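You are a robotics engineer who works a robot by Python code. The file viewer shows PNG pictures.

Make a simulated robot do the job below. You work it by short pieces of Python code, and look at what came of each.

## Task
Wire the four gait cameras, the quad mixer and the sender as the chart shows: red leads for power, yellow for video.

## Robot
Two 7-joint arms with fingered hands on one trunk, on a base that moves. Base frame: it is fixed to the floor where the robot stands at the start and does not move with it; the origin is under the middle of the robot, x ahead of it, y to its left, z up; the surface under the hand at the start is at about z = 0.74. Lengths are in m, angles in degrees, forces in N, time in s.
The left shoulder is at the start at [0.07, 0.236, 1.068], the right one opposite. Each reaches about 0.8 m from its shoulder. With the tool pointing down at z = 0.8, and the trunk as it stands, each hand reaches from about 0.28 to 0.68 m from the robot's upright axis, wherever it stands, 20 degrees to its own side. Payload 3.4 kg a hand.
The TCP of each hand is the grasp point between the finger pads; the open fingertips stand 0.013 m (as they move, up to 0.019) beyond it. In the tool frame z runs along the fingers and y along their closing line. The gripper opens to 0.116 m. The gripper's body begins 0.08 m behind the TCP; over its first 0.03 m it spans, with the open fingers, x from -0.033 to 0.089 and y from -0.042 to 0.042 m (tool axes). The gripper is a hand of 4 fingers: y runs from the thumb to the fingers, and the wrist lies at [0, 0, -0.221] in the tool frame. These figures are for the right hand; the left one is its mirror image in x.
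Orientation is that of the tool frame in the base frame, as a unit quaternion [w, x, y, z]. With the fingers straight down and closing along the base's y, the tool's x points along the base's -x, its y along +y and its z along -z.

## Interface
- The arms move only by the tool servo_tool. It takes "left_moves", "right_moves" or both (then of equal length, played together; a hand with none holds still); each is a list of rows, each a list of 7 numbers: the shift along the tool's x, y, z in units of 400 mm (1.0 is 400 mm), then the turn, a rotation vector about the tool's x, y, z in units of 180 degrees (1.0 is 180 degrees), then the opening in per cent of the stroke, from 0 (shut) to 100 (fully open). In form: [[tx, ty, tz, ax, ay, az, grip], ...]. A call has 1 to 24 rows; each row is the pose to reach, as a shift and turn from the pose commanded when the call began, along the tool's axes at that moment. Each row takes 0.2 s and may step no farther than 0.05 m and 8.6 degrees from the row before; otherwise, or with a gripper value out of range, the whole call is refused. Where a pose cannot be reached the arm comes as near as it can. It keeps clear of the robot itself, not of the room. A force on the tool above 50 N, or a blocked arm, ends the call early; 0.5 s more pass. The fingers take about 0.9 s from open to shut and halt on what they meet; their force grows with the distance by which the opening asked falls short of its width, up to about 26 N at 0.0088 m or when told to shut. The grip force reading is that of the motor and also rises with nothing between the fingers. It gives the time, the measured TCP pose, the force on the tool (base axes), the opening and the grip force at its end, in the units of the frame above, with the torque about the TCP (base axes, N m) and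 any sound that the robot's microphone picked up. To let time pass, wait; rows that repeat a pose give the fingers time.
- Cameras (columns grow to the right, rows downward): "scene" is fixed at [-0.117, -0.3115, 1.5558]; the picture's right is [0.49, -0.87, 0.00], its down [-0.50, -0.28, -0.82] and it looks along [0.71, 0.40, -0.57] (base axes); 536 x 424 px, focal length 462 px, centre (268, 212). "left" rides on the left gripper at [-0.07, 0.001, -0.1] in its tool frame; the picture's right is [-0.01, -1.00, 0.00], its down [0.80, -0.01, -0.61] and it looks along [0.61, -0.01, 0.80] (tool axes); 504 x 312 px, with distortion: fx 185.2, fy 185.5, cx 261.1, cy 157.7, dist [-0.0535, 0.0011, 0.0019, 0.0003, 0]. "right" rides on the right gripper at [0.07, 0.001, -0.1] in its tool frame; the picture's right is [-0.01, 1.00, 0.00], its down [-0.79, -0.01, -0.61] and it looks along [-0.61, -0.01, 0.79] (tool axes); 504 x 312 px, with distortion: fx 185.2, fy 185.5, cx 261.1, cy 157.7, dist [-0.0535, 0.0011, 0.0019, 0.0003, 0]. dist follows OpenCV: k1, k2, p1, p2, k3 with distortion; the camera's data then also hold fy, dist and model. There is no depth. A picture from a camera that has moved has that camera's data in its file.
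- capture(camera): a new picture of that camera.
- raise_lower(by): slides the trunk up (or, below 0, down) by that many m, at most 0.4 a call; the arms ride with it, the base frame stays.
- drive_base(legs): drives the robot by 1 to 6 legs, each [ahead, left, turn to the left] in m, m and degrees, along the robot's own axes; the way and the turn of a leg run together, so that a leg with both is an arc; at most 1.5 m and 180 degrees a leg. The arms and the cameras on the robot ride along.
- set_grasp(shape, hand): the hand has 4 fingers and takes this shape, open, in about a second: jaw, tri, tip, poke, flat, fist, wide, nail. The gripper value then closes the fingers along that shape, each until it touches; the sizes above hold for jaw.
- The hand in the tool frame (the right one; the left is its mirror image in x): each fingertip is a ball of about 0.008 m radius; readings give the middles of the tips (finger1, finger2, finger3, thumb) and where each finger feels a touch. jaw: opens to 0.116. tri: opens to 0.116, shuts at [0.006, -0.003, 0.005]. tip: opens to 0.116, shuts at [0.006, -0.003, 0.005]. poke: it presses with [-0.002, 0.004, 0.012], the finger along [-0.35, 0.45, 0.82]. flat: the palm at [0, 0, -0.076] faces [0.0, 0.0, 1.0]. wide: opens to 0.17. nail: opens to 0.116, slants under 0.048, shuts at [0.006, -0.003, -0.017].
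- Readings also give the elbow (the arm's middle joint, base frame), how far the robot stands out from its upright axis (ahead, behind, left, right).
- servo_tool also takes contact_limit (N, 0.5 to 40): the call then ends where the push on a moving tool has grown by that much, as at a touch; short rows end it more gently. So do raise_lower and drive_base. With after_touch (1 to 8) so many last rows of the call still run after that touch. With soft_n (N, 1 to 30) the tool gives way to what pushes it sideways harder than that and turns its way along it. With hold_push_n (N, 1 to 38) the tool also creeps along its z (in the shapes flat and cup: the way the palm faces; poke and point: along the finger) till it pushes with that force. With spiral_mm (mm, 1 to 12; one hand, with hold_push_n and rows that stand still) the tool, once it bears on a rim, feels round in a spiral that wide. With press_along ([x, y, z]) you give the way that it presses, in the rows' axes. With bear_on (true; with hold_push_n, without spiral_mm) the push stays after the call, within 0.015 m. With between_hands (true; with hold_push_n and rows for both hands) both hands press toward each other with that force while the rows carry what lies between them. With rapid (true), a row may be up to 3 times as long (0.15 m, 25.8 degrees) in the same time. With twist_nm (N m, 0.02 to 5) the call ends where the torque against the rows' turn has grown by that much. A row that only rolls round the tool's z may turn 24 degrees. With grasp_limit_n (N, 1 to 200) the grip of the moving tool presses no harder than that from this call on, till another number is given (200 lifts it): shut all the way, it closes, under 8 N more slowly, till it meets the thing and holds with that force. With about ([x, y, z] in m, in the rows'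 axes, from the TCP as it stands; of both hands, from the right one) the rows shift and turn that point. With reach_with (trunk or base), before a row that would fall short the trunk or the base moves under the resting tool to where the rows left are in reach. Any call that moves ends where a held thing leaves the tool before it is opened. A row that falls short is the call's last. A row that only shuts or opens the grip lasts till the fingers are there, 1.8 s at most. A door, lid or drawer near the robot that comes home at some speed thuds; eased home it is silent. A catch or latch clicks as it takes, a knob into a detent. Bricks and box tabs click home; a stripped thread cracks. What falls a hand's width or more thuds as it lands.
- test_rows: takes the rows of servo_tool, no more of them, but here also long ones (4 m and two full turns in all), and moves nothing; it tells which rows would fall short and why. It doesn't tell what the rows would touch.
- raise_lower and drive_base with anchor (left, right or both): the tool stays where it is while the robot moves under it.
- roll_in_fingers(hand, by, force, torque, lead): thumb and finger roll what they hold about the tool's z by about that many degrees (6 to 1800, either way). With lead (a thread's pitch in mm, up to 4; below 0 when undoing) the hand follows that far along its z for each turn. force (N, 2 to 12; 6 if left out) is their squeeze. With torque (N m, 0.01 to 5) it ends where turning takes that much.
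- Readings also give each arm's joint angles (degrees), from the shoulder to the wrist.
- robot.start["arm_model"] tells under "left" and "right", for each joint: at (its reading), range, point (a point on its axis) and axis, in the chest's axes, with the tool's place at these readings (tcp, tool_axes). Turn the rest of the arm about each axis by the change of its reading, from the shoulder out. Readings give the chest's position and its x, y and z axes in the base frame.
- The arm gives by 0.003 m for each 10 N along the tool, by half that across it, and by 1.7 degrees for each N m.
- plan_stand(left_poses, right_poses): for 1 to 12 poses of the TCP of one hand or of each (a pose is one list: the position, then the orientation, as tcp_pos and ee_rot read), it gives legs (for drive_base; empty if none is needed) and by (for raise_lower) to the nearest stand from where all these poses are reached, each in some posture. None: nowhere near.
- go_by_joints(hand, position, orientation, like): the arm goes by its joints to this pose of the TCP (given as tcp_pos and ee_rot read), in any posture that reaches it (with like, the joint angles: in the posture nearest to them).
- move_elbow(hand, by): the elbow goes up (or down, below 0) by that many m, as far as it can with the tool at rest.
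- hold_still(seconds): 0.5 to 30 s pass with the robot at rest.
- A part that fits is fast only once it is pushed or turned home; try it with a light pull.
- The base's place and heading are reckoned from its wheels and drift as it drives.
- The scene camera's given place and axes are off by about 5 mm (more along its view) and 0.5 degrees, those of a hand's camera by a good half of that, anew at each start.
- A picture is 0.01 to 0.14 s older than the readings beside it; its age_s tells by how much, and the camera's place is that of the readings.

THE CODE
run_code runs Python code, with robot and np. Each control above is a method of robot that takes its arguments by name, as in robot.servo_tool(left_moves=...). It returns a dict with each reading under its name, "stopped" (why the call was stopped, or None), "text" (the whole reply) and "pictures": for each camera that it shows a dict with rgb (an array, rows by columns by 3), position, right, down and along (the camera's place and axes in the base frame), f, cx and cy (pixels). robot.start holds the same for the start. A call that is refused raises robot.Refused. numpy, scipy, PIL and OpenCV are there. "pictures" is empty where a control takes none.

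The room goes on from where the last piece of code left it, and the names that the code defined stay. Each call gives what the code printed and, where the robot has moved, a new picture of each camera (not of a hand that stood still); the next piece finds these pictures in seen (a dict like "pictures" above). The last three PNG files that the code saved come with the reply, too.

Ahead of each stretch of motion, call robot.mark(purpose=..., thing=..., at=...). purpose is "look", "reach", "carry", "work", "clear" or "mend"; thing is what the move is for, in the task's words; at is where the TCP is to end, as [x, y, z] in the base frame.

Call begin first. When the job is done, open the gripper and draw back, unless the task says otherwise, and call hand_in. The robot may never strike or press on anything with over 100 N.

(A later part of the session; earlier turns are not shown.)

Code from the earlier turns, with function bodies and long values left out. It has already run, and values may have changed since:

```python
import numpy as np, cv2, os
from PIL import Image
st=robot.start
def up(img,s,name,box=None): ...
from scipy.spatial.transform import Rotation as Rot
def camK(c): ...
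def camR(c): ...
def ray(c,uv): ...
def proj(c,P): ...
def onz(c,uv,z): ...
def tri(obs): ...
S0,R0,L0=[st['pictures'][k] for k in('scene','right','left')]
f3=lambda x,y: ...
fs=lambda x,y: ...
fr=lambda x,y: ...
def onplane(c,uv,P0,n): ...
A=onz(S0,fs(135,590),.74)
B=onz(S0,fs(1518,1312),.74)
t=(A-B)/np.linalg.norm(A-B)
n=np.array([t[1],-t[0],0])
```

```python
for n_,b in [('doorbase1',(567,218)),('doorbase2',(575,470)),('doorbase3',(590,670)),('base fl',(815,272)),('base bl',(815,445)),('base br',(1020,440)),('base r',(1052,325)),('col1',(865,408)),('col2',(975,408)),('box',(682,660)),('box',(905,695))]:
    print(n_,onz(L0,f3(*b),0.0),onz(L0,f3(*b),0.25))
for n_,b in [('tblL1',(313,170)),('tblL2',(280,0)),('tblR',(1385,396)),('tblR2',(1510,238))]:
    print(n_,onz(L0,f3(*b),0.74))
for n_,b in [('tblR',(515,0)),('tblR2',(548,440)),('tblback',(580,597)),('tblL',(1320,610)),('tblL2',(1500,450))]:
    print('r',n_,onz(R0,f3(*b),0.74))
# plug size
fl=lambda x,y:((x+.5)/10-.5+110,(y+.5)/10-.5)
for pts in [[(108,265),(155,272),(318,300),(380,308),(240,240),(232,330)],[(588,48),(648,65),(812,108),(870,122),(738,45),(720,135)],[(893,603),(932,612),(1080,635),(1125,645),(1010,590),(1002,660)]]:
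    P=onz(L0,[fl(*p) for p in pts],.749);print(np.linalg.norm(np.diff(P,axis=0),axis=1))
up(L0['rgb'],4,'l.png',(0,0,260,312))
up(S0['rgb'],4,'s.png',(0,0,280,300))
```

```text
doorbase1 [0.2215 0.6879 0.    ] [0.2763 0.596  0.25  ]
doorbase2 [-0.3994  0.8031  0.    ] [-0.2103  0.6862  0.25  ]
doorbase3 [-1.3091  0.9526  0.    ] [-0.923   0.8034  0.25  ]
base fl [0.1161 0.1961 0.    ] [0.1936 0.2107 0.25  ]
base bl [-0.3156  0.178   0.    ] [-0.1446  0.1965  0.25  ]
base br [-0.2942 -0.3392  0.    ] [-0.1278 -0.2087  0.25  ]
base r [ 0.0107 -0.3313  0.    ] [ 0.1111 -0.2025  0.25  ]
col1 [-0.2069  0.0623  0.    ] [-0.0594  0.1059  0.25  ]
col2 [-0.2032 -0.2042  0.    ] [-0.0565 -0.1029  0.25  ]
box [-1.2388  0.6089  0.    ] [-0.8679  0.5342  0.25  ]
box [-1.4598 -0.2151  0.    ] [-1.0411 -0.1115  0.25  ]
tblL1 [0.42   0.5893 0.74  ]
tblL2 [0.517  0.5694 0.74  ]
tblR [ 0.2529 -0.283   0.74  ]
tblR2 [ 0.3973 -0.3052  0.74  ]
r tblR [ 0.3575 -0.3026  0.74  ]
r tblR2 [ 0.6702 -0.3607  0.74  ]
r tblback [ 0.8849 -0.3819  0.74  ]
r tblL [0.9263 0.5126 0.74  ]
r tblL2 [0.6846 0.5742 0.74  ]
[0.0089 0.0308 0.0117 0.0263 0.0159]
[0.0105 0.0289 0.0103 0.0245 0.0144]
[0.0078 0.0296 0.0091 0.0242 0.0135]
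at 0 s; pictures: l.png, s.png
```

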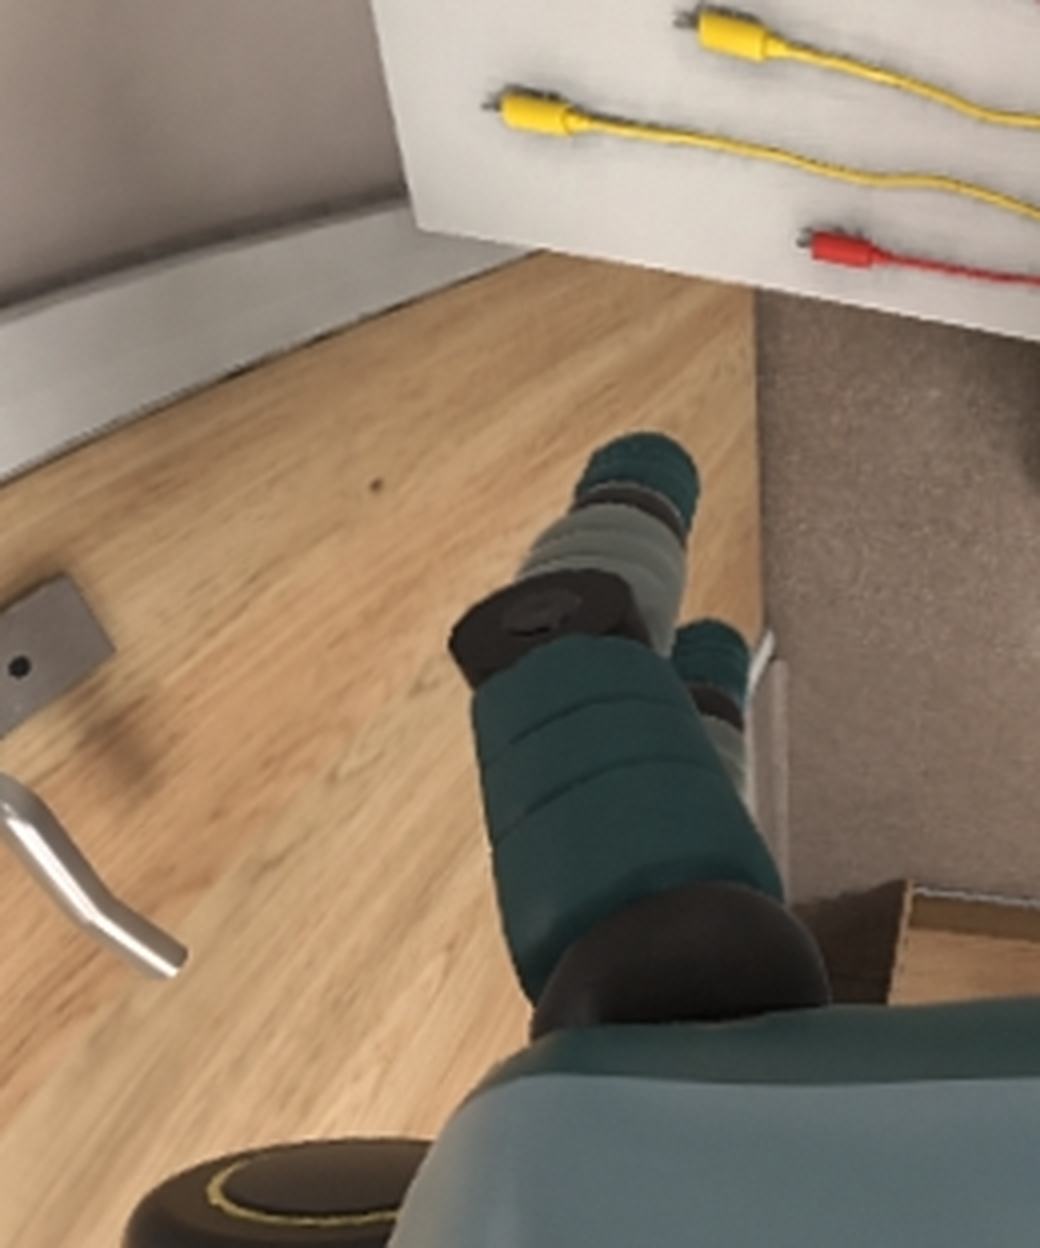

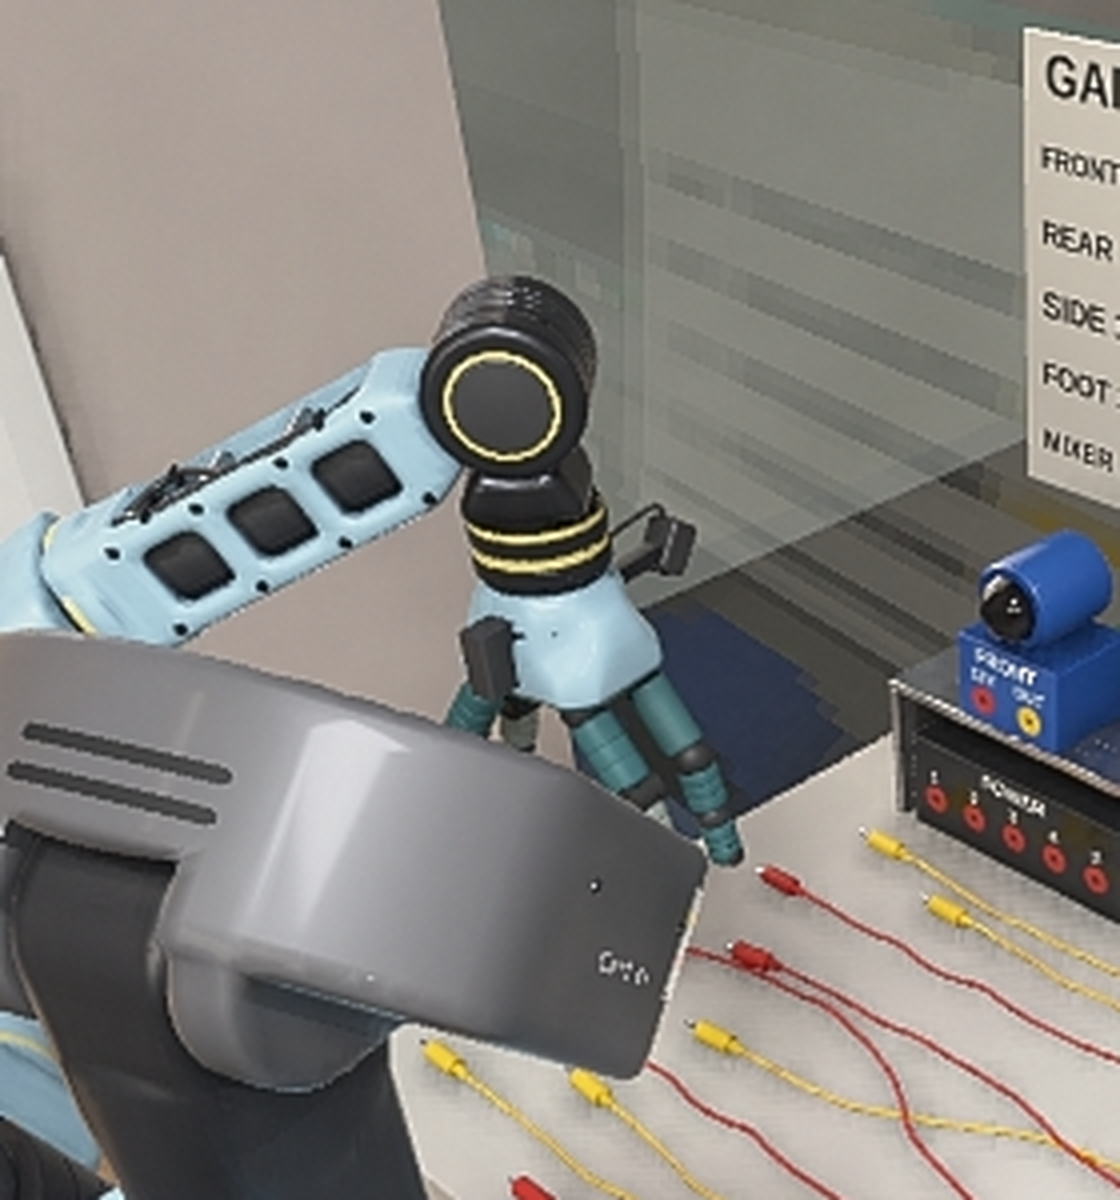

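```python
import time
AM=st['arm_model']
def fk_chest(h,q):
    m=AM[h];R=np.eye(3);p=np.zeros(3);pts=[];axs=[]
    for i in range(7):
        a=np.array(m['axis'][i]);a=a/np.linalg.norm(a);c=np.array(m['point'][i])
        pts.append(R@c+p);axs.append(R@a)
        Ri=Rot.from_rotvec(a*np.radians(q[i]-m['at'][i])).as_matrix()
        p=p+R@(c-Ri@c);R=R@Ri
    return R@np.array(m['tcp'])+p,R@np.array(m['tool_axes']).T,np.array(pts),np.array(axs)
for h in('left','right'):
    p,R,pts,ax=fk_chest(h,AM[h]['at']);print(np.linalg.norm(pts[3]-pts[1]),np.linalg.norm(pts[5]-pts[3]))
    p,R,pts,ax=fk_chest(h,[0,0,0,0,0,0,0]);print(p,pts,ax,R)
ang=np.radians(-11.3)
RW=Rot.from_euler('z',ang).as_matrix()   # room -> base
toroom=lambda P:np.array(P)@RW
for n_,b in [('plate',(15,500)),('leverend',(135,718)),('lever0',(5,592)),('frame',(305,150)),('frame2',(0,245)),('frame3',(0,358))]:
    print(n_,[toroom(onplane(L0,f3(*b),RW@np.array([0,v,0]),RW[:,1])) for v in(0.71,0.65)])
print(robot.plan_stand.__doc__)
```

```text
0.27501283606406446 0.30486111592002024
[ 0.0694  0.236  -0.798 ] [[ 0.0671  0.1687  0.0004]
 [ 0.0671  0.2356  0.0004]
 [ 0.0673  0.2356 -0.0816]
 [ 0.0965  0.2357 -0.273 ]
 [ 0.0682  0.2358 -0.3702]
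 [ 0.0688  0.2359 -0.5766]
 [ 0.0689  0.2359 -0.6316]] [[ 0.     -1.     -0.0005]
 [ 1.      0.0001  0.0028]
 [-0.0028 -0.0005  1.    ]
 [ 0.0002 -1.     -0.0006]
 [-0.0028 -0.0005  1.    ]
 [ 0.0002 -1.     -0.0005]
 [-0.0028 -0.0005  1.    ]] [[-0.0002  1.      0.0028]
 [ 1.      0.0001  0.0005]
 [ 0.0005  0.0028 -1.    ]]
0.2749749443131137 0.30490395208983434
[ 0.0693 -0.2361 -0.7984] [[ 0.0671 -0.1697  0.0002]
 [ 0.0671 -0.2366  0.0002]
 [ 0.0674 -0.2366 -0.0818]
 [ 0.0965 -0.2364 -0.2732]
 [ 0.0681 -0.2364 -0.3705]
 [ 0.0686 -0.2362 -0.5769]
 [ 0.0688 -0.2362 -0.6319]] [[ 0.     -1.     -0.0005]
 [-1.      0.     -0.0027]
 [ 0.0028  0.0006 -1.    ]
 [ 0.     -1.     -0.0006]
 [ 0.0028  0.0007 -1.    ]
 [-0.     -1.     -0.0007]
 [ 0.0028  0.0008 -1.    ]] [[-0.      1.      0.0028]
 [ 1.      0.      0.0008]
 [ 0.0008  0.0028 -1.    ]]
plate [array([0.1721, 0.71  , 0.9617]), array([0.2125, 0.65  , 0.994 ])]
leverend [array([-0.0028,  0.71  ,  0.9851]), array([0.0669, 0.65  , 1.0135])]
lever0 [array([0.1333, 0.71  , 0.9912]), array([0.1802, 0.65  , 1.0186])]
frame [array([0.2931, 0.71  , 0.6772]), array([0.3132, 0.65  , 0.7571])]
frame2 [array([0.2888, 0.71  , 0.9079]), array([0.3097, 0.65  , 0.9492])]
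frame3 [array([0.2399, 0.71  , 0.9322]), array([0.2689, 0.65  , 0.9694])]
None
at 0 s; pictures: none, as the robot has not moved
```

```python
def toolR(h,head,tilt,roll=0.):
    # head: heading of the plug axis (deg, in the frame given); camera behind the plug
    a=np.array([np.cos(np.radians(head)),np.sin(np.radians(head)),0.]);t=np.radians(tilt);upv=np.array([0,0,1.])
    z=a*np.sin(t)-upv*np.cos(t);back=-a*np.cos(t)-upv*np.sin(t)
    x=back if h=='right' else -back
    R=np.array([x,np.cross(z,x),z]).T
    return Rot.from_rotvec(a*np.radians(roll)).as_matrix()@R
def fkq(h,q):
    return fk_chest(h,q)
_pre={}
for h in('left','right'):
    m=AM[h];_pre[h]=([np.array(a)/np.linalg.norm(a) for a in m['axis']],np.array(m['point']),np.array(m['at']),np.array(m['tcp']),np.array(m['tool_axes']).T,np.array(m['range']))
def rodr(a,t):
    K=np.array([[0,-a[2],a[1]],[a[2],0,-a[0]],[-a[1],a[0],0]]);return np.eye(3)+np.sin(t)*K+(1-np.cos(t))*K@K
def fk_chest(h,q):
    A,C,at,tcp,TA,_=_pre[h];R=np.eye(3);p=np.zeros(3);pts=[];axs=[]
    for i in range(7):
        pts.append(R@C[i]+p);axs.append(R@A[i]);Ri=rodr(A[i],np.radians(q[i]-at[i]));p=p+R@(C[i]-Ri@C[i]);R=R@Ri
    return R@tcp+p,R@TA,np.array(pts),np.array(axs)
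def ik(h,p,R,q0,qpref=None,it=60,elb=None):
    q=np.array(q0,float);rg=_pre[h][5]
    for k in range(it):
        pp,RR,pts,ax=fk_chest(h,q)
        e=np.r_[p-pp,0.3*Rot.from_matrix(R@RR.T).as_rotvec()]
        J=np.r_[np.cross(ax,pp-pts).T,0.3*ax.T]
        Ji=J.T@np.linalg.inv(J@J.T+1e-4*np.eye(6));dq=Ji@e
        if qpref is not None and k<it-8: dq+=0.3*(np.eye(7)-np.linalg.pinv(J)@J)@np.radians(qpref-q)
        s=np.abs(dq).max()
        if s>0.3:dq*=0.3/s
        q=np.clip(q+np.degrees(dq),rg[:,0],rg[:,1])
    pp,RR,pts,ax=fk_chest(h,q)
    return q,np.linalg.norm(p-pp)+0.3*np.linalg.norm(Rot.from_matrix(R@RR.T).as_rotvec()),pts
QP={'left':np.array([20,30,-20,90,110,-70,-60.]),'right':np.array([20,30,-20,90,100,-70,-60.])}
def evalstand(u,v,yaw,zc,items):
    Rb=Rot.from_euler('z',yaw,degrees=True).as_matrix();o=np.array([u,v,zc])
    for name,h,P,head in items:
        q,e,pts=ik(h,(np.array(P)-o)@Rb,Rb.T@toolR(h,head,35),QP[h],QP[h])
        print(f'{name:6s}{h:6s}',np.round(q).astype(int),'err %.3f'%e,'elbow',np.round(Rb@pts[3]+o,2),'d %.2f'%np.linalg.norm(pts[5]-pts[1]))
items=[('L10','left',(.72,.55,.75),90),('L10','right',(.72,-.055,.75),-90),('L9','right',(.707,-.147,.75),-90),('L5','left',(.52,.59,.75),90),('L5','right',(.53,0,.75),-90),('L1','left',(.32,.44,.75),90),('L2','left',(.355,.59,.75),90),('L1','right',(.335,-.16,.75),-90),
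('P1','left',(.76,.539,.767),0),('MO','left',(.76,.087,.767),0),('FO','left',(.76,.439,.876),0),('RO','left',(.76,.2765,.876),0),('SI','right',(.76,-.039,.767),0),('M2','right',(.76,.214,.767),0),('M12','right',(.76,.30,.767),0),('R12','right',(.76,.323,.876),0),('FtO','right',(.76,-.046,.876),0)]
evalstand(.22,.10,0,1.15,items)
print()
evalstand(.22,.14,11.3,1.15,items)
```

```text
L10   left   [ 35  41 -43  75  19 -96  19] err 0.000 elbow [0.43 0.5  0.98] d 0.49
L10   right  [  47    4  -61   60   17 -111   43] err 0.000 elbow [ 0.5  -0.13  0.97] d 0.53
L9    right  [  38   19  -53   77   13 -112   36] err 0.000 elbow [ 0.47 -0.21  0.95] d 0.49
L5    left   [-27  45   5 119   9 -97  16] err 0.000 elbow [0.23 0.53 0.97] d 0.34
L5    right  [  14    2  -56  100  -11 -115   47] err 0.172 elbow [ 0.37 -0.12  0.89] d 0.42
L1    left   [ -64   40  -16  144  -24 -100   43] err 0.030 elbow [0.11 0.51 1.03] d 0.23
L2    left   [-52  -7  32 138 -11 -75 -22] err 0.000 elbow [0.09 0.32 0.96] d 0.26
L1    right  [ -38   36  -44  141  -28 -115   48] err 0.034 elbow [ 0.16 -0.28  0.95] d 0.25
P1    left   [  9  60 -21  90  52 -46 -76] err 0.000 elbow [0.34 0.57 1.01] d 0.45
MO    left   [ 40   8 -66  83   8 -78 -26] err 0.000 elbow [0.47 0.35 0.95] d 0.47
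FO    left   [ 18  60 -22 112  45 -69 -58] err 0.000 elbow [0.36 0.57 1.02] d 0.37
RO    left   [ 34  39 -43 114  27 -86 -42] err 0.000 elbow [0.43 0.49 0.98] d 0.36
SI    right  [ 25  28 -47 101  12 -73 -41] err 0.000 elbow [ 0.41 -0.25  0.93] d 0.41
M2    right  [ 49 -12 -74  58  10 -74 -19] err 0.000 elbow [ 0.49 -0.05  0.98] d 0.53
M12   right  [ 57 -23 -84  37  20 -69 -13] err 0.110 elbow [ 0.49 -0.    1.02] d 0.57
R12   right  [ 70 -23 -79  30  29 -74 -19] err 0.248 elbow [ 0.52 -0.    1.07] d 0.57
FtO   right  [ 36  33 -46 112  23 -88 -40] err 0.000 elbow [ 0.45 -0.27  0.97] d 0.37

L10   left   [ 49  21 -59  60  18 -94  20] err 0.000 elbow [0.43 0.5  0.99] d 0.53
L10   right  [  33   25  -47   83   15 -115   42] err 0.015 elbow [ 0.51 -0.14  0.95] d 0.47
L9    right  [  22   38  -37   93   15 -113   36] err 0.000 elbow [ 0.47 -0.21  0.95] d 0.44
L5    left   [   5   49  -32  114   12 -104   24] err 0.000 elbow [0.24 0.58 0.96] d 0.36
L5    right  [  -3    9  -39  116  -22 -115   38] err 0.165 elbow [ 0.35 -0.1   0.88] d 0.36
L1    left   [ -27   47  -49  142  -18 -115   46] err 0.016 elbow [0.13 0.55 0.96] d 0.24
L2    left   [-49  24   7 138 -14 -90   3] err 0.000 elbow [0.05 0.46 0.97] d 0.26
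L1    right  [ -64   40  -24  144  -25 -106   58] err 0.027 elbow [ 0.18 -0.28  1.03] d 0.23
P1    left   [ 30  42 -38  84  42 -54 -76] err 0.000 elbow [0.33 0.58 0.98] d 0.47
MO    left   [ 49 -14 -77  58  14 -69 -25] err 0.000 elbow [0.45 0.33 0.99] d 0.53
FO    left   [ 39  39 -42 102  37 -76 -60] err 0.000 elbow [0.37 0.57 0.99] d 0.41
RO    left   [ 47  19 -58  99  25 -85 -42] err 0.000 elbow [0.43 0.49 0.98] d 0.42
SI    right  [  6  45 -28 114  15 -70 -39] err 0.000 elbow [ 0.41 -0.25  0.95] d 0.36
M2    right  [ 38  10 -63  85   5 -83 -19] err 0.000 elbow [ 0.51 -0.07  0.94] d 0.47
M12   right  [ 48  -6 -71  62   9 -79 -13] err 0.000 elbow [0.52 0.02 0.98] d 0.52
R12   right  [ 60  -8 -69  68  19 -91 -14] err 0.000 elbow [0.55 0.03 1.03] d 0.51
FtO   right  [ 15  54 -24 125  30 -84 -37] err 0.000 elbow [ 0.44 -0.28  0.99] d 0.32
at 0 s; pictures: none, as the robot has not moved
```

```python
robot.mark(purpose="reach",thing="first lead's plugs (shape the hand for a plug)",at=[0.465,-0.145,1.056])
r=robot.set_grasp(shape='tip',hand='right')
print(r['text'])
```

```text
time: 0.9
left_tcp_pos: [0.405, 0.2641, 1.0558]
left_ee_rot: [-0.001, 0.0, 1.0, -0.001]
left_contact_force: [0.1, 0.1, -0.6]
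left_moment: [-0.02, 0.0, 0.01]
left_opening: 0.1159
left_grasp_force: 0.0
left_shape: jaw
left_fingertips: [[-0.0185, 0.0662, 0.0057], [0.0183, 0.067, 0.005], [0.0186, -0.0659, 0.0046], [-0.0199, -0.0653, 0.0052]]
left_joint angles: [114.4, 60.3, -80.5, 106.1, 111.9, -115.3, 141.9]
left_elbow: [0.2144, 0.4605, 1.1405]
right_tcp_pos: [0.4652, -0.1449, 1.0558]
right_ee_rot: [-0.001, 0.0, 1.0, -0.001]
right_contact_force: [0.9, 0.4, 0.7]
right_moment: [-0.01, 0.0, -0.02]
right_opening: 0.1158
right_grasp_force: 0.1
right_shape: tip
right_fingertips: [[0.0187, 0.0655, 0.0048], [-0.0194, 0.0656, 0.0047], [-0.0189, -0.0658, 0.0052], [0.0191, -0.0662, 0.0049]]
right_joint angles: [105.9, 34.0, -73.5, 88.5, -76.2, 115.2, 149.6]
right_elbow: [0.2999, -0.3652, 1.1438]
trunk travel left (down, up): [-0.575, 0.365]
robot x, y, heading: [-0.0, 0.0017, -0.1]
stands out: [0.514, 0.263, 0.528, 0.438]
chest position: [0.0033, 0.0014, 1.0678]
chest axes: [[1.0, 0.0, -0.0027], [0.0, 1.0, -0.0005], [0.0027, 0.0005, 1.0]]
at 1 s; pictures: scene
```

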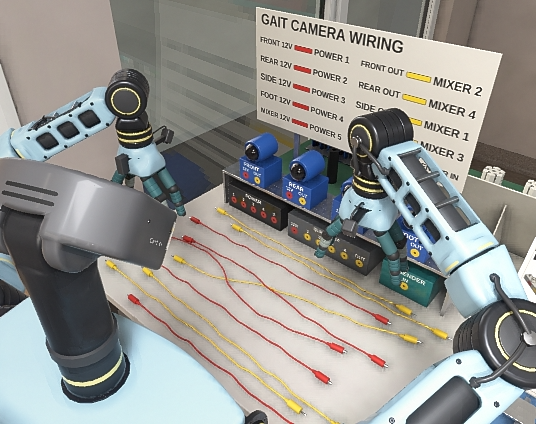

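```python
S1=seen['scene']
up(S1['rgb'],6,'s.png',(70,240,290,424))
def postures(h,p,R,n=24):
    # all swivel solutions in the j6<0 branch (chest frame)
    out=[];q,e,pts=ik(h,p,R,QP[h],QP[h],it=25)
    for j2,j3 in[(-10,-70),(0,-20),(10,-50),(20,-20),(35,-35),(50,-30),(65,-50)]:
        qp=q.copy();qp[1]=j2;qp[2]=j3
        q2,e,pts=ik(h,p,R,qp,qp,it=22)
        if e<0.003: out.append((q2,pts))
    return out
def best(h,P,head,u,v,yaw,zc,tilt=35):
    Rb=Rot.from_euler('z',yaw,degrees=True).as_matrix();o=np.array([u,v,zc]);rg=_pre[h][5];b=None
    for q,pts in postures(h,(np.array(P)-o)@Rb,Rb.T@toolR(h,head,tilt)):
        el=Rb@pts[3]+o;m=min((q-rg[:,0]).min(),(rg[:,1]-q).min(),q[3]-25,(0.59-el[1])*300,(el[2]-.85)*300,q[1]+5)
        if b is None or m>b[0]:b=(m,q,el)
    return b
items2=items+[('F12','right',(.76,.4845,.876),0),('L8','right',(.658,-.03,.75),-90),('L4','right',(.449,-.02,.75),-90),('L2','right',(.362,-.02,.75),-90)]
t0=time.time()
for stand in[(.24,.12,0),(.28,.17,0),(.24,.16,11.3),(.28,.2,0)]:
    print(stand)
    for name,h,P,head in items2:
        s=''
        for zc in(1.12,1.24,1.36):
            b=best(h,P,head,*stand,zc);s+=' | '+('   --    ' if b is None else '%4.0f v%.2f'%(b[0],b[2][1]))
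        print(f'  {name:5s}{h:6s}',s)
print(time.time()-t0)
```

```text
(0.24, 0.12, 0)
  L10  left    |   13 v0.54 |   30 v0.49 |    --    
  L10  right   |    --     |    8 v-0.11 |    --    
  L9   right   |    --     |   17 v-0.18 |    --    
  L5   left    |   12 v0.55 |   28 v0.50 |   33 v0.48
  L5   right   |    --     |    --     |    4 v-0.09
  L1   left    |    --     |   15 v0.54 |   30 v0.48
  L2   left    |    --     |    9 v0.39 |   24 v0.51
  L1   right   |    --     |   18 v-0.23 |   31 v-0.22
  P1   left    |   15 v0.54 |   21 v0.52 |   19 v0.51
  MO   left    |   12 v0.36 |    6 v0.33 |    --    
  FO   left    |   19 v0.52 |   26 v0.50 |   33 v0.48
  RO   left    |   22 v0.50 |   33 v0.48 |   35 v0.47
  SI   right   |   24 v-0.27 |   36 v-0.24 |   22 v-0.18
  M2   right   |   -0 v-0.06 |   -7 v-0.03 |    --    
  M12  right   |    --     |    --     |    --    
  R12  right   |    --     |    --     |    --    
  FtO  right   |   24 v-0.29 |   34 v-0.27 |   36 v-0.24
  F12  right   |    --     |    --     |    --    
  L8   right   |    --     |    9 v-0.12 |    --    
  L4   right   |   -8 v-0.04 |    0 v-0.13 |   13 v-0.13
  L2   right   |    1 v-0.08 |    3 v-0.14 |   15 v-0.14
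(0.28, 0.17, 0)
  L10  left    |    4 v0.58 |   21 v0.51 |    9 v0.47
  L10  right   |    --     |   12 v-0.12 |    --    
  L9   right   |    --     |   16 v-0.19 |   15 v-0.10
  L5   left    |    6 v0.53 |   18 v0.53 |   23 v0.51
  L5   right   |    --     |    1 v-0.10 |   16 v-0.09
  L1   left    |    --     |   15 v0.54 |   26 v0.50
  L2   left    |    --     |    0 v0.40 |   18 v0.52
  L1   right   |    --     |   13 v-0.25 |   31 v-0.21
  P1   left    |    7 v0.57 |   11 v0.55 |   19 v0.53
  MO   left    |    4 v0.38 |   -0 v0.35 |    --    
  FO   left    |    8 v0.56 |   15 v0.54 |   23 v0.51
  RO   left    |   14 v0.53 |   27 v0.49 |   28 v0.49
  SI   right   |   23 v-0.26 |   42 v-0.23 |   31 v-0.17
  M2   right   |   11 v-0.07 |    7 v-0.05 |  -10 v0.03
  M12  right   |   -5 v0.01 |  -12 v0.04 |    --    
  R12  right   |  -10 v0.03 |  -11 v0.03 |    --    
  FtO  right   |   13 v-0.28 |   24 v-0.27 |   44 v-0.23
  F12  right   |    --     |    --     |    --    
  L8   right   |    --     |    6 v-0.09 |   10 v-0.06
  L4   right   |    0 v-0.05 |    4 v-0.12 |   20 v-0.12
  L2   right   |    5 v-0.09 |    9 v-0.13 |   22 v-0.13
(0.24, 0.16, 11.3)
  L10  left    |   12 v0.54 |   19 v0.49 |    --    
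  L10  right   |    --     |   13 v-0.13 |  -12 v-0.00
  L9   right   |    1 v-0.23 |   18 v-0.19 |   18 v-0.10
  L5   left    |    3 v0.56 |   21 v0.52 |   27 v0.50
  L5   right   |    --     |    0 v-0.11 |   20 v-0.10
  L1   left    |    --     |   20 v0.47 |   31 v0.48
  L2   left    |    --     |   19 v0.51 |   27 v0.50
  L1   right   |    --     |   10 v-0.26 |   29 v-0.22
  P1   left    |   12 v0.55 |   19 v0.53 |    5 v0.51
  MO   left    |  -10 v0.35 |    --     |    --    
  FO   left    |   16 v0.54 |   23 v0.51 |   25 v0.50
  RO   left    |   22 v0.50 |   23 v0.50 |   16 v0.46
  SI   right   |   22 v-0.28 |   41 v-0.24 |   38 v-0.18
  M2   right   |   21 v-0.07 |   16 v-0.05 |    0 v0.02
  M12  right   |    5 v0.01 |   -2 v0.03 |    --    
  R12  right   |    2 v0.03 |   -0 v0.03 |  -10 v0.07
  FtO  right   |   12 v-0.30 |   23 v-0.28 |   43 v-0.24
  F12  right   |    --     |    --     |    --    
  L8   right   |    --     |    6 v-0.14 |   18 v-0.07
  L4   right   |   -1 v-0.05 |    2 v-0.14 |   20 v-0.12
  L2   right   |    2 v-0.10 |    6 v-0.15 |   21 v-0.13
(0.28, 0.2, 0)
  L10  left    |    0 v0.59 |   19 v0.53 |    9 v0.48
  L10  right   |    --     |   13 v-0.11 |   -6 v0.00
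  L9   right   |    1 v-0.21 |   18 v-0.17 |   17 v-0.08
  L5   left    |    4 v0.58 |    9 v0.56 |   17 v0.53
  L5   right   |    --     |    3 v-0.09 |   20 v-0.09
  L1   left    |    --     |   15 v0.54 |   22 v0.50
  L2   left    |    --     |   -7 v0.61 |   17 v0.52
  L1   right   |    --     |    5 v-0.22 |   27 v-0.19
  P1   left    |   -0 v0.59 |    5 v0.57 |   14 v0.54
  MO   left    |   -1 v0.38 |   -7 v0.35 |    --    
  FO   left    |    2 v0.58 |    9 v0.56 |   17 v0.53
  RO   left    |   13 v0.53 |   24 v0.50 |   25 v0.51
  SI   right   |   23 v-0.25 |   42 v-0.21 |   34 v-0.15
  M2   right   |   17 v-0.07 |   12 v-0.04 |   -1 v0.02
  M12  right   |    1 v0.01 |   -4 v0.04 |    --    
  R12  right   |   -4 v0.03 |   -4 v0.03 |  -11 v0.07
  FtO  right   |   13 v-0.27 |   24 v-0.25 |   44 v-0.21
  F12  right   |    --     |    --     |    --    
  L8   right   |    --     |    7 v-0.08 |   15 v-0.06
  L4   right   |    0 v-0.04 |    7 v-0.11 |   23 v-0.10
  L2   right   |    1 v-0.09 |   13 v-0.11 |   25 v-0.11
52.51604390144348
at 1 s; pictures: s.png
```

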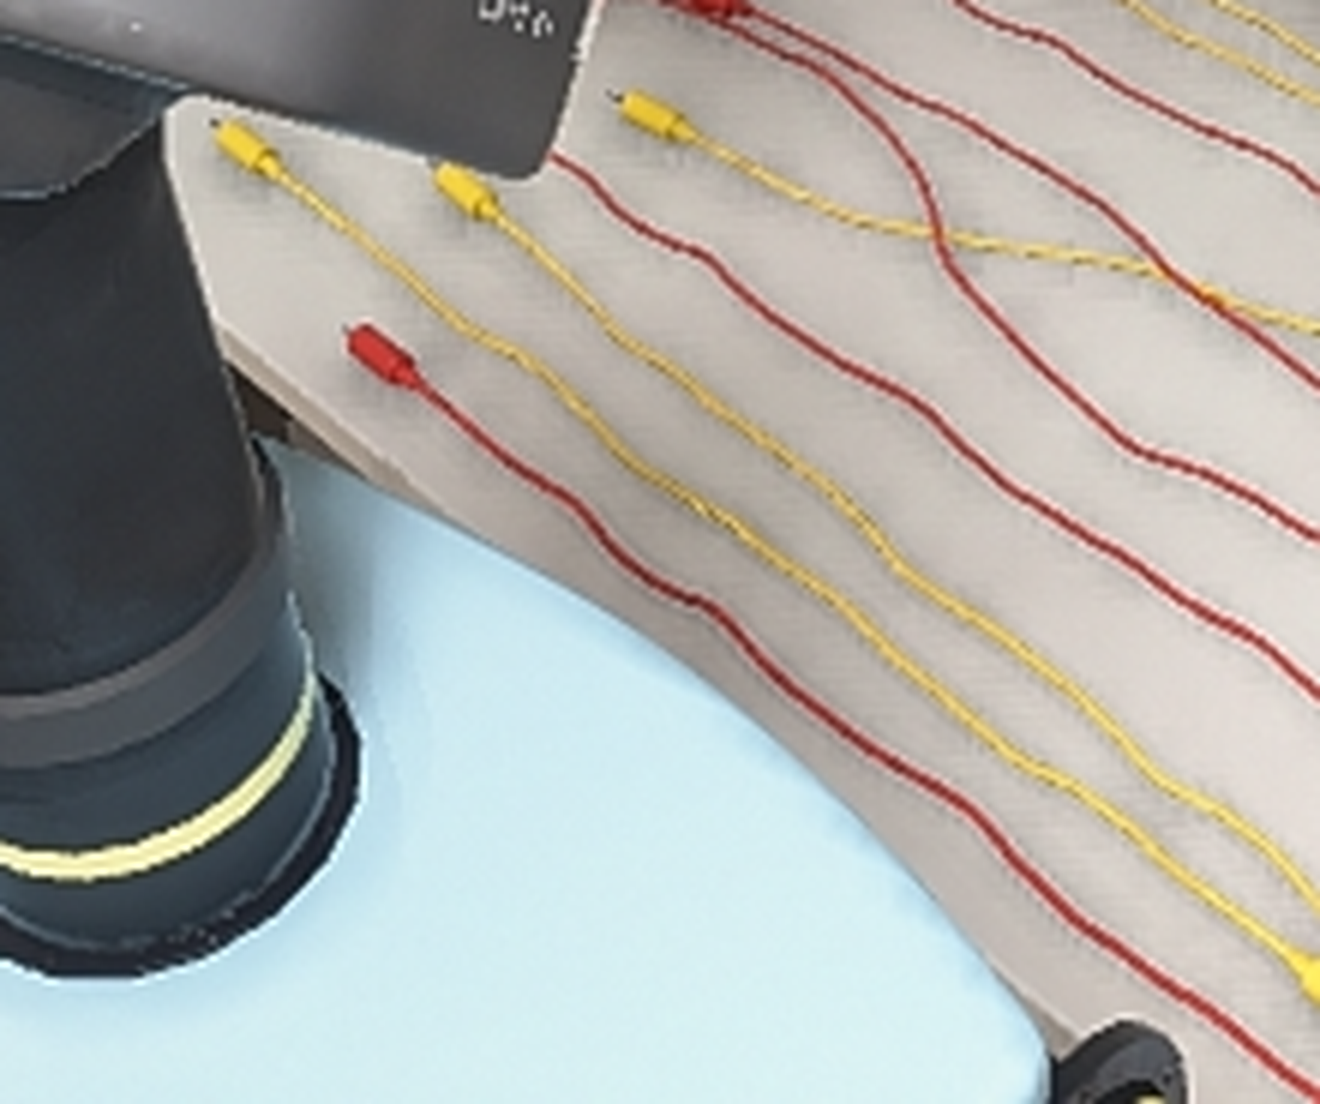

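```python
def q2R(q): return Rot.from_quat([q[1],q[2],q[3],q[0]]).as_matrix()
def R2q(R):
    x,y,z,w=Rot.from_matrix(R).as_quat();return [float(w),float(x),float(y),float(z)]
ST={'r':r}
GR={'left':100.,'right':100.}
LOG=[]
def upd(r,show=True):
    ST['r']=r
    if r.get('pictures'): LOG.append(r)
    if show: status()
    return r
def pose(h,r=None):
    r=r or ST['r'];return np.array(r[h+'_tcp_pos'],float),q2R(r[h+'_ee_rot'])
def status():
    r=ST['r']
    print('t',r['time'],'stopped:',r['stopped'],'| base',r['robot x, y, heading'],'chest',r['chest position'],{k:v for k,v in r.items() if 'sound' in k or 'heard' in k})
    for h in('left','right'):
        p,R=pose(h)
        print(' ',h,'uvz',toroom(p),'q',np.round(r[h+'_joint angles']).astype(int),'elb',np.round(toroom(r[h+'_elbow']),3),'F',np.round(toroom(r[h+'_contact_force']),1),'open',r[h+'_opening'],'gf',r[h+'_grasp_force'])
def rows_from(h,poses,grips,base=None):
    p0,R0_=base or pose(h);out=[]
    for (p,R),g in zip(poses,grips):
        out.append([float(x) for x in np.r_[R0_.T@(p-p0)/0.4,Rot.from_matrix(R0_.T@R).as_rotvec()/np.pi,np.clip(g,0,100)]])
    return out
print(r.keys())
robot.mark(purpose="reach",thing="first lead's plugs (trunk up to working height)",at=[0.465,-0.145,1.056])
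r=upd(robot.raise_lower(by=0.19,anchor='both'))
```

```text
dict_keys(['stopped', 'text', 'time', 'left_tcp_pos', 'left_ee_rot', 'left_contact_force', 'left_moment', 'left_opening', 'left_grasp_force', 'left_shape', 'left_fingertips', 'left_joint angles', 'left_elbow', 'right_tcp_pos', 'right_ee_rot', 'right_contact_force', 'right_moment', 'right_opening', 'right_grasp_force', 'right_shape', 'right_fingertips', 'right_joint angles', 'right_elbow', 'trunk travel left (down, up)', 'robot x, y, heading', 'stands out', 'chest position', 'chest axes', 'pictures'])
t 4.4 stopped: None | base [-0.0, 0.0017, -0.1] chest [0.0023, 0.0011, 1.2582] {}
  left uvz [0.3447 0.3383 1.0549] q [ 96  70 -93 122  93 -91 142] elb [0.089 0.511 1.27 ] F [-0.1  0.7 -0.9] open 0.1159 gf 0.1
  right uvz [ 0.4849 -0.052   1.0554] q [ 87  42 -84 104 -91  95 151] elb [ 0.363 -0.333  1.249] F [0.2 0.4 0.5] open 0.1158 gf 0.1
at 4 s; pictures: scene
```

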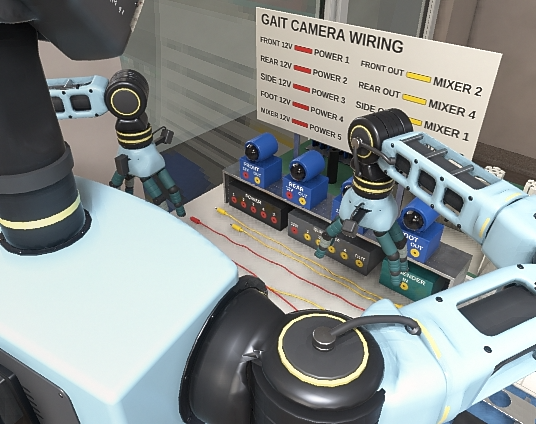

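```python
def chest(r=None):
    r=r or ST['r'];A=np.array(r['chest axes'],float);U,S_,Vt=np.linalg.svd(A.T);return np.array(r['chest position']),U@Vt
def simpath(h,q,poses,ch=None,W=None):
    o,C=ch or chest();Q=[];q=np.array(q,float)
    for p,R in poses:
        q,e,pts=ik(h,(p-o)@C,C.T@R,q,None,it=6);Q.append((q.copy(),e,C@pts[3]+o))
    return Q
for h in('left','right'):
    p,R=pose(h,st);o,C=chest(st)
    pp,RR,_,_=fk_chest(h,st[h+'_joint angles']);print(C@pp+o-p)
    Q=simpath(h,st[h+'_joint angles'],[(p-np.array([0,0,z]),R) for z in np.linspace(0,.19,20)],chest(st));print(np.round(Q[-1][0]))
STAND=(0.27,0.17)
o,C=chest()
tg={}
for h,P,head in[('left',(.63,.50,.88),90),('right',(.63,-.03,.88),-90)]:
    pc=np.array([P[0]-STAND[0],P[1]-STAND[1],P[2]-o[2]]);Rc=toolR(h,head,35)
    for q,pts in postures(h,pc,Rc): print(h,np.round(q),pts[3]+[STAND[0],STAND[1],o[2]])
```

```text
[-0.0033  0.0006  0.0007]
[ 96.  69. -93. 121.  93. -91. 141.]
[-0.0025  0.0001  0.0001]
[ 88.  42. -84. 103. -91.  95. 151.]
at 4 s; pictures: none, as the robot has not moved
```

```python
for h,P,head,tilt in[('left',(.64,.48,.85),70,30),('right',(.64,-.03,.85),-65,28),('left',(.72,.55,.75),90,35),('right',(.72,-.055,.75),-90,35),('left',(.76,.087,.767),0,35),('right',(.76,-.039,.767),0,35)]:
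    pc=np.array([P[0]-STAND[0],P[1]-STAND[1],P[2]-o[2]]);Rc=toolR(h,head,tilt);print(h,P)
    for q,pts in postures(h,pc,Rc): print('   ',np.round(q),pts[3]+[STAND[0],STAND[1],o[2]])
```

```text
left (0.64, 0.48, 0.85)
    [   2.   41.  -34.  119.    6. -105.   19.] [0.3701 0.5737 1.0435]
    [  -5.   30.  -24.  119.   -4. -105.    7.] [0.343  0.5346 1.0158]
    [   2.   40.  -33.  119.    6. -105.   18.] [0.368  0.5712 1.0413]
    [  -2.   36.  -28.  119.    1. -105.   13.] [0.355  0.554  1.0278]
    [   3.   42.  -35.  119.    7. -105.   19.] [0.3722 0.5762 1.0458]
    [   4.   43.  -37.  119.    9. -105.   21.] [0.3765 0.5808 1.0504]
    [  11.   49.  -45.  119.   15. -103.   28.] [0.3955 0.5982 1.0712]
right (0.64, -0.03, 0.85)
    [  12.   28.  -49.  115.    1. -113.   22.] [ 0.4079 -0.1739  1.0153]
    [   4.   20.  -40.  115.  -10. -112.   11.] [ 0.3782 -0.1437  0.9976]
    [  11.   27.  -47.  115.   -0. -113.   20.] [ 0.4037 -0.1701  1.0124]
    [   7.   23.  -43.  115.   -6. -112.   15.] [ 0.3894 -0.156   1.0036]
    [  11.   27.  -48.  115.    0. -113.   21.] [ 0.406  -0.1721  1.0139]
    [  12.   28.  -49.  115.    2. -113.   22.] [ 0.4095 -0.1752  1.0163]
    [  18.   32.  -55.  115.    8. -112.   28.] [ 0.4277 -0.1895  1.0297]
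left (0.72, 0.55, 0.75)
    [ 27.  33. -51.  71.  14. -89.  33.] [0.4636 0.5355 1.0519]
    [ 17.  23. -30.  71.  -4. -90.  22.] [0.4387 0.4993 1.0209]
    [ 24.  30. -45.  71.   9. -89.  30.] [0.4558 0.5271 1.0423]
    [ 19.  25. -34.  71.  -0. -90.  24.] [0.4433 0.5084 1.0267]
    [ 23.  30. -43.  71.   7. -90.  29.] [0.4534 0.5241 1.0394]
    [ 23.  30. -44.  71.   8. -90.  30.] [0.4541 0.525  1.0403]
    [ 28.  34. -54.  71.  16. -88.  35.] [0.4665 0.5383 1.0555]
right (0.72, -0.055, 0.75)
    [ 33.  13. -60.  63.  11. -98.  44.] [ 0.4967 -0.1062  1.0379]
    [ 24.   7. -42.  63.  -8. -98.  34.] [ 0.47   -0.0797  1.018 ]
    [ 30.  12. -54.  63.   5. -99.  41.] [ 0.4884 -0.0995  1.0311]
    [ 26.   8. -45.  63.  -4. -99.  36.] [ 0.4745 -0.0852  1.0209]
    [ 29.  11. -52.  63.   3. -99.  40.] [ 0.4851 -0.0964  1.0285]
    [ 29.  11. -52.  63.   3. -99.  40.] [ 0.4854 -0.0967  1.0287]
    [ 33.  14. -60.  63.  11. -98.  44.] [ 0.4976 -0.1069  1.0387]
left (0.76, 0.087, 0.767)
    [ 34.  -8. -74.  57.  -3. -64. -14.] [0.4928 0.3413 1.0413]
    [ 23. -13. -56.  57. -19. -62. -25.] [0.4552 0.3227 1.0246]
    [ 30.  -9. -68.  57.  -9. -64. -18.] [0.4803 0.3365 1.0343]
    [ 25. -12. -59.  57. -17. -63. -24.] [0.4605 0.326  1.0261]
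    [ 28. -10. -65.  57. -11. -64. -20.] [0.4742 0.3337 1.0314]
    [ 28. -10. -65.  57. -11. -64. -20.] [0.4737 0.3334 1.0311]
    [ 33.  -8. -72.  57.  -5. -64. -15.] [0.4886 0.3399 1.0388]
right (0.76, -0.039, 0.767)
    [  6.  33. -38.  96.   5. -54. -44.] [ 0.3846 -0.1998  1.0225]
    [ -3.  19. -22.  96.   1. -54. -62.] [ 0.3519 -0.1476  0.996 ]
    [  4.  31. -35.  96.   4. -54. -47.] [ 0.3785 -0.1924  1.0174]
    [ -0.  25. -28.  96.   3. -54. -55.] [ 0.3625 -0.1685  1.0042]
    [  5.  31. -36.  96.   5. -54. -46.] [ 0.3804 -0.1948  1.019 ]
    [  6.  33. -38.  96.   5. -54. -45.] [ 0.384 -0.199  1.022]
    [ 12.  38. -48.  96.   7. -53. -36.] [ 0.4042 -0.219   1.0395]
at 4 s; pictures: none, as the robot has not moved
```

```python
def fkw(h,q,ch=None):
    o,C=ch or chest();p,R,pts,ax=fk_chest(h,q);return C@p+o,C@R,pts@C.T+o
qt={'left':np.array([-5,30,-24,119,-4,-105,7.]),'right':np.array([7,23,-43,115,-6,-112,15.])}
for h in qt:
    q0=np.array(ST['r'][h+'_joint angles']);a=fkw(h,q0)[0];b=fkw(h,qt[h])[0];d=(b-a)/np.linalg.norm(b-a)
    for s in np.linspace(0,1,9):
        p,R,pts=fkw(h,q0+(qt[h]-q0)*s);e=p-a;print(h,round(s,2),p,'wrist',pts[5],'elb',toroom(pts[3]),'dev %.2f'%np.linalg.norm(e-d*np.clip(e@d,0,np.linalg.norm(b-a))))
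```

```text
left 0.0 [0.4006 0.2643 1.056 ] wrist [0.4003 0.2646 1.2774] elb [0.0903 0.5118 1.2699] dev 0.00
left 0.12 [0.4201 0.2564 1.0298] wrist [0.4032 0.237  1.2497] elb [0.1132 0.5047 1.2454] dev 0.03
left 0.25 [0.4366 0.2421 1.005 ] wrist [0.4018 0.2128 1.2216] elb [0.129  0.4947 1.2126] dev 0.05
left 0.38 [0.4484 0.2266 0.9814] wrist [0.397  0.1935 1.1942] elb [0.1352 0.4816 1.1741] dev 0.08
left 0.5 [0.4543 0.2158 0.9583] wrist [0.3899 0.1806 1.1672] elb [0.1302 0.4652 1.1332] dev 0.09
left 0.62 [0.4531 0.2157 0.9342] wrist [0.3811 0.175  1.1395] elb [0.1134 0.4456 1.0933] dev 0.10
left 0.75 [0.442  0.23   0.9073] wrist [0.37   0.1771 1.1099] elb [0.0853 0.423  1.0581] dev 0.09
left 0.88 [0.4163 0.2602 0.8774] wrist [0.3549 0.1869 1.077 ] elb [0.0473 0.398  1.0308] dev 0.05
left 1.0 [0.3709 0.3042 0.8472] wrist [0.3328 0.204  1.0409] elb [0.0017 0.3709 1.0143] dev 0.00
right 0.0 [ 0.4618 -0.145   1.0558] wrist [ 0.4616 -0.145   1.2773] elb [ 0.364  -0.3321  1.2511] dev 0.00
right 0.12 [ 0.4365 -0.0118  1.052 ] wrist [ 0.452  -0.1286  1.2396] elb [ 0.3641 -0.3229  1.2135] dev 0.14
right 0.25 [0.4286 0.0821 1.1049] wrist [ 0.4391 -0.1153  1.2049] elb [ 0.3574 -0.3149  1.1751] dev 0.23
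right 0.38 [0.4616 0.1131 1.1703] wrist [ 0.4238 -0.1052  1.1734] elb [ 0.3437 -0.3084  1.1373] dev 0.28
right 0.5 [0.5261 0.0813 1.1954] wrist [ 0.4069 -0.0984  1.1446] elb [ 0.3231 -0.3032  1.1015] dev 0.27
right 0.62 [0.5826 0.0075 1.1501] wrist [ 0.3889 -0.095   1.1181] elb [ 0.296  -0.2993  1.069 ] dev 0.22
right 0.75 [ 0.5855 -0.0783  1.0454] wrist [ 0.3699 -0.0948  1.0933] elb [ 0.263  -0.2966  1.0411] dev 0.14
right 0.88 [ 0.5114 -0.1505  0.9274] wrist [ 0.3498 -0.0979  1.0695] elb [ 0.225  -0.295   1.0189] dev 0.10
right 1.0 [ 0.3752 -0.1975  0.8513] wrist [ 0.3282 -0.1041  1.0465] elb [ 0.183  -0.2942  1.0034] dev 0.00
at 4 s; pictures: none, as the robot has not moved
```

```python
def gbj(h,q,show=True):
    p,R,_=fkw(h,q)
    return upd(robot.go_by_joints(hand=h,position=[float(x) for x in p],orientation=R2q(R),like=[float(x) for x in q]),show)
robot.mark(purpose="reach",thing="first yellow lead, left plug",at=[float(x) for x in fkw('left',qt['left'])[0]])
gbj('left',qt['left'])
robot.mark(purpose="reach",thing="first yellow lead, right plug",at=[float(x) for x in fkw('right',qt['right'])[0]])
try: gbj('right',qt['right'])
except robot.Refused as e: print('refused',e)
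```

```text
t 8.0 stopped: None | base [-0.0, 0.0017, -0.1] chest [0.0018, 0.0006, 1.2577] {}
  left uvz [0.304  0.3721 0.8469] q [  -6   30  -24  120   -4 -105    7] elb [-0.     0.371  1.015] F [-0.6 -0.  -0.7] open 0.1159 gf 0.1
  right uvz [ 0.4838 -0.0529  1.055 ] q [ 88  42 -84 104 -91  95 152] elb [ 0.364 -0.333  1.253] F [ 0.2 -0.3  0.4] open 0.1158 gf 0.1
t 12.5 stopped: None | base [-0.0, 0.0017, -0.1] chest [0.0027, 0.0001, 1.2595] {}
  left uvz [0.3036 0.3724 0.8469] q [  -5   30  -24  119   -4 -105    7] elb [-0.     0.371  1.015] F [ 0.4 -1.1 -0.2] open 0.1159 gf 0.0
  right uvz [ 0.4055 -0.1204  0.8505] q [   7   23  -43  115   -6 -112   15] elb [ 0.185 -0.293  1.002] F [-0.9  0.2  0. ] open 0.1159 gf 0.0
at 12 s; pictures: scene, right, left
```

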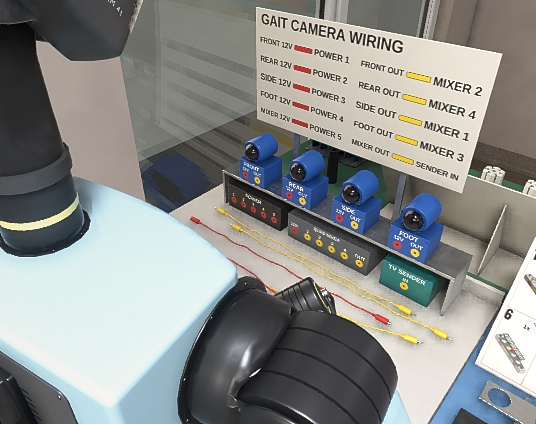

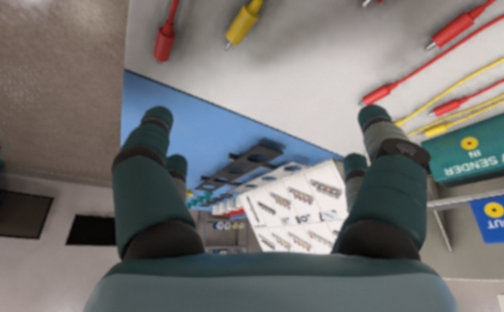

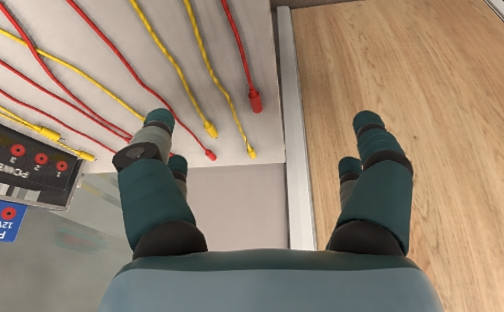

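```python
S2=seen['scene'];R2=seen['right'];L2=seen['left']
up(S2['rgb'],5,'s1.png',(245,0,510,200))
up(S2['rgb'],6,'s2.png',(180,125,480,350))
def flip(img): return np.ascontiguousarray(img[::-1,::-1])
up(np.vstack([flip(L2['rgb']),flip(R2['rgb'])]),2.5,'h.png')
```

```text
at 12 s; pictures: s1.png, s2.png, h.png
```

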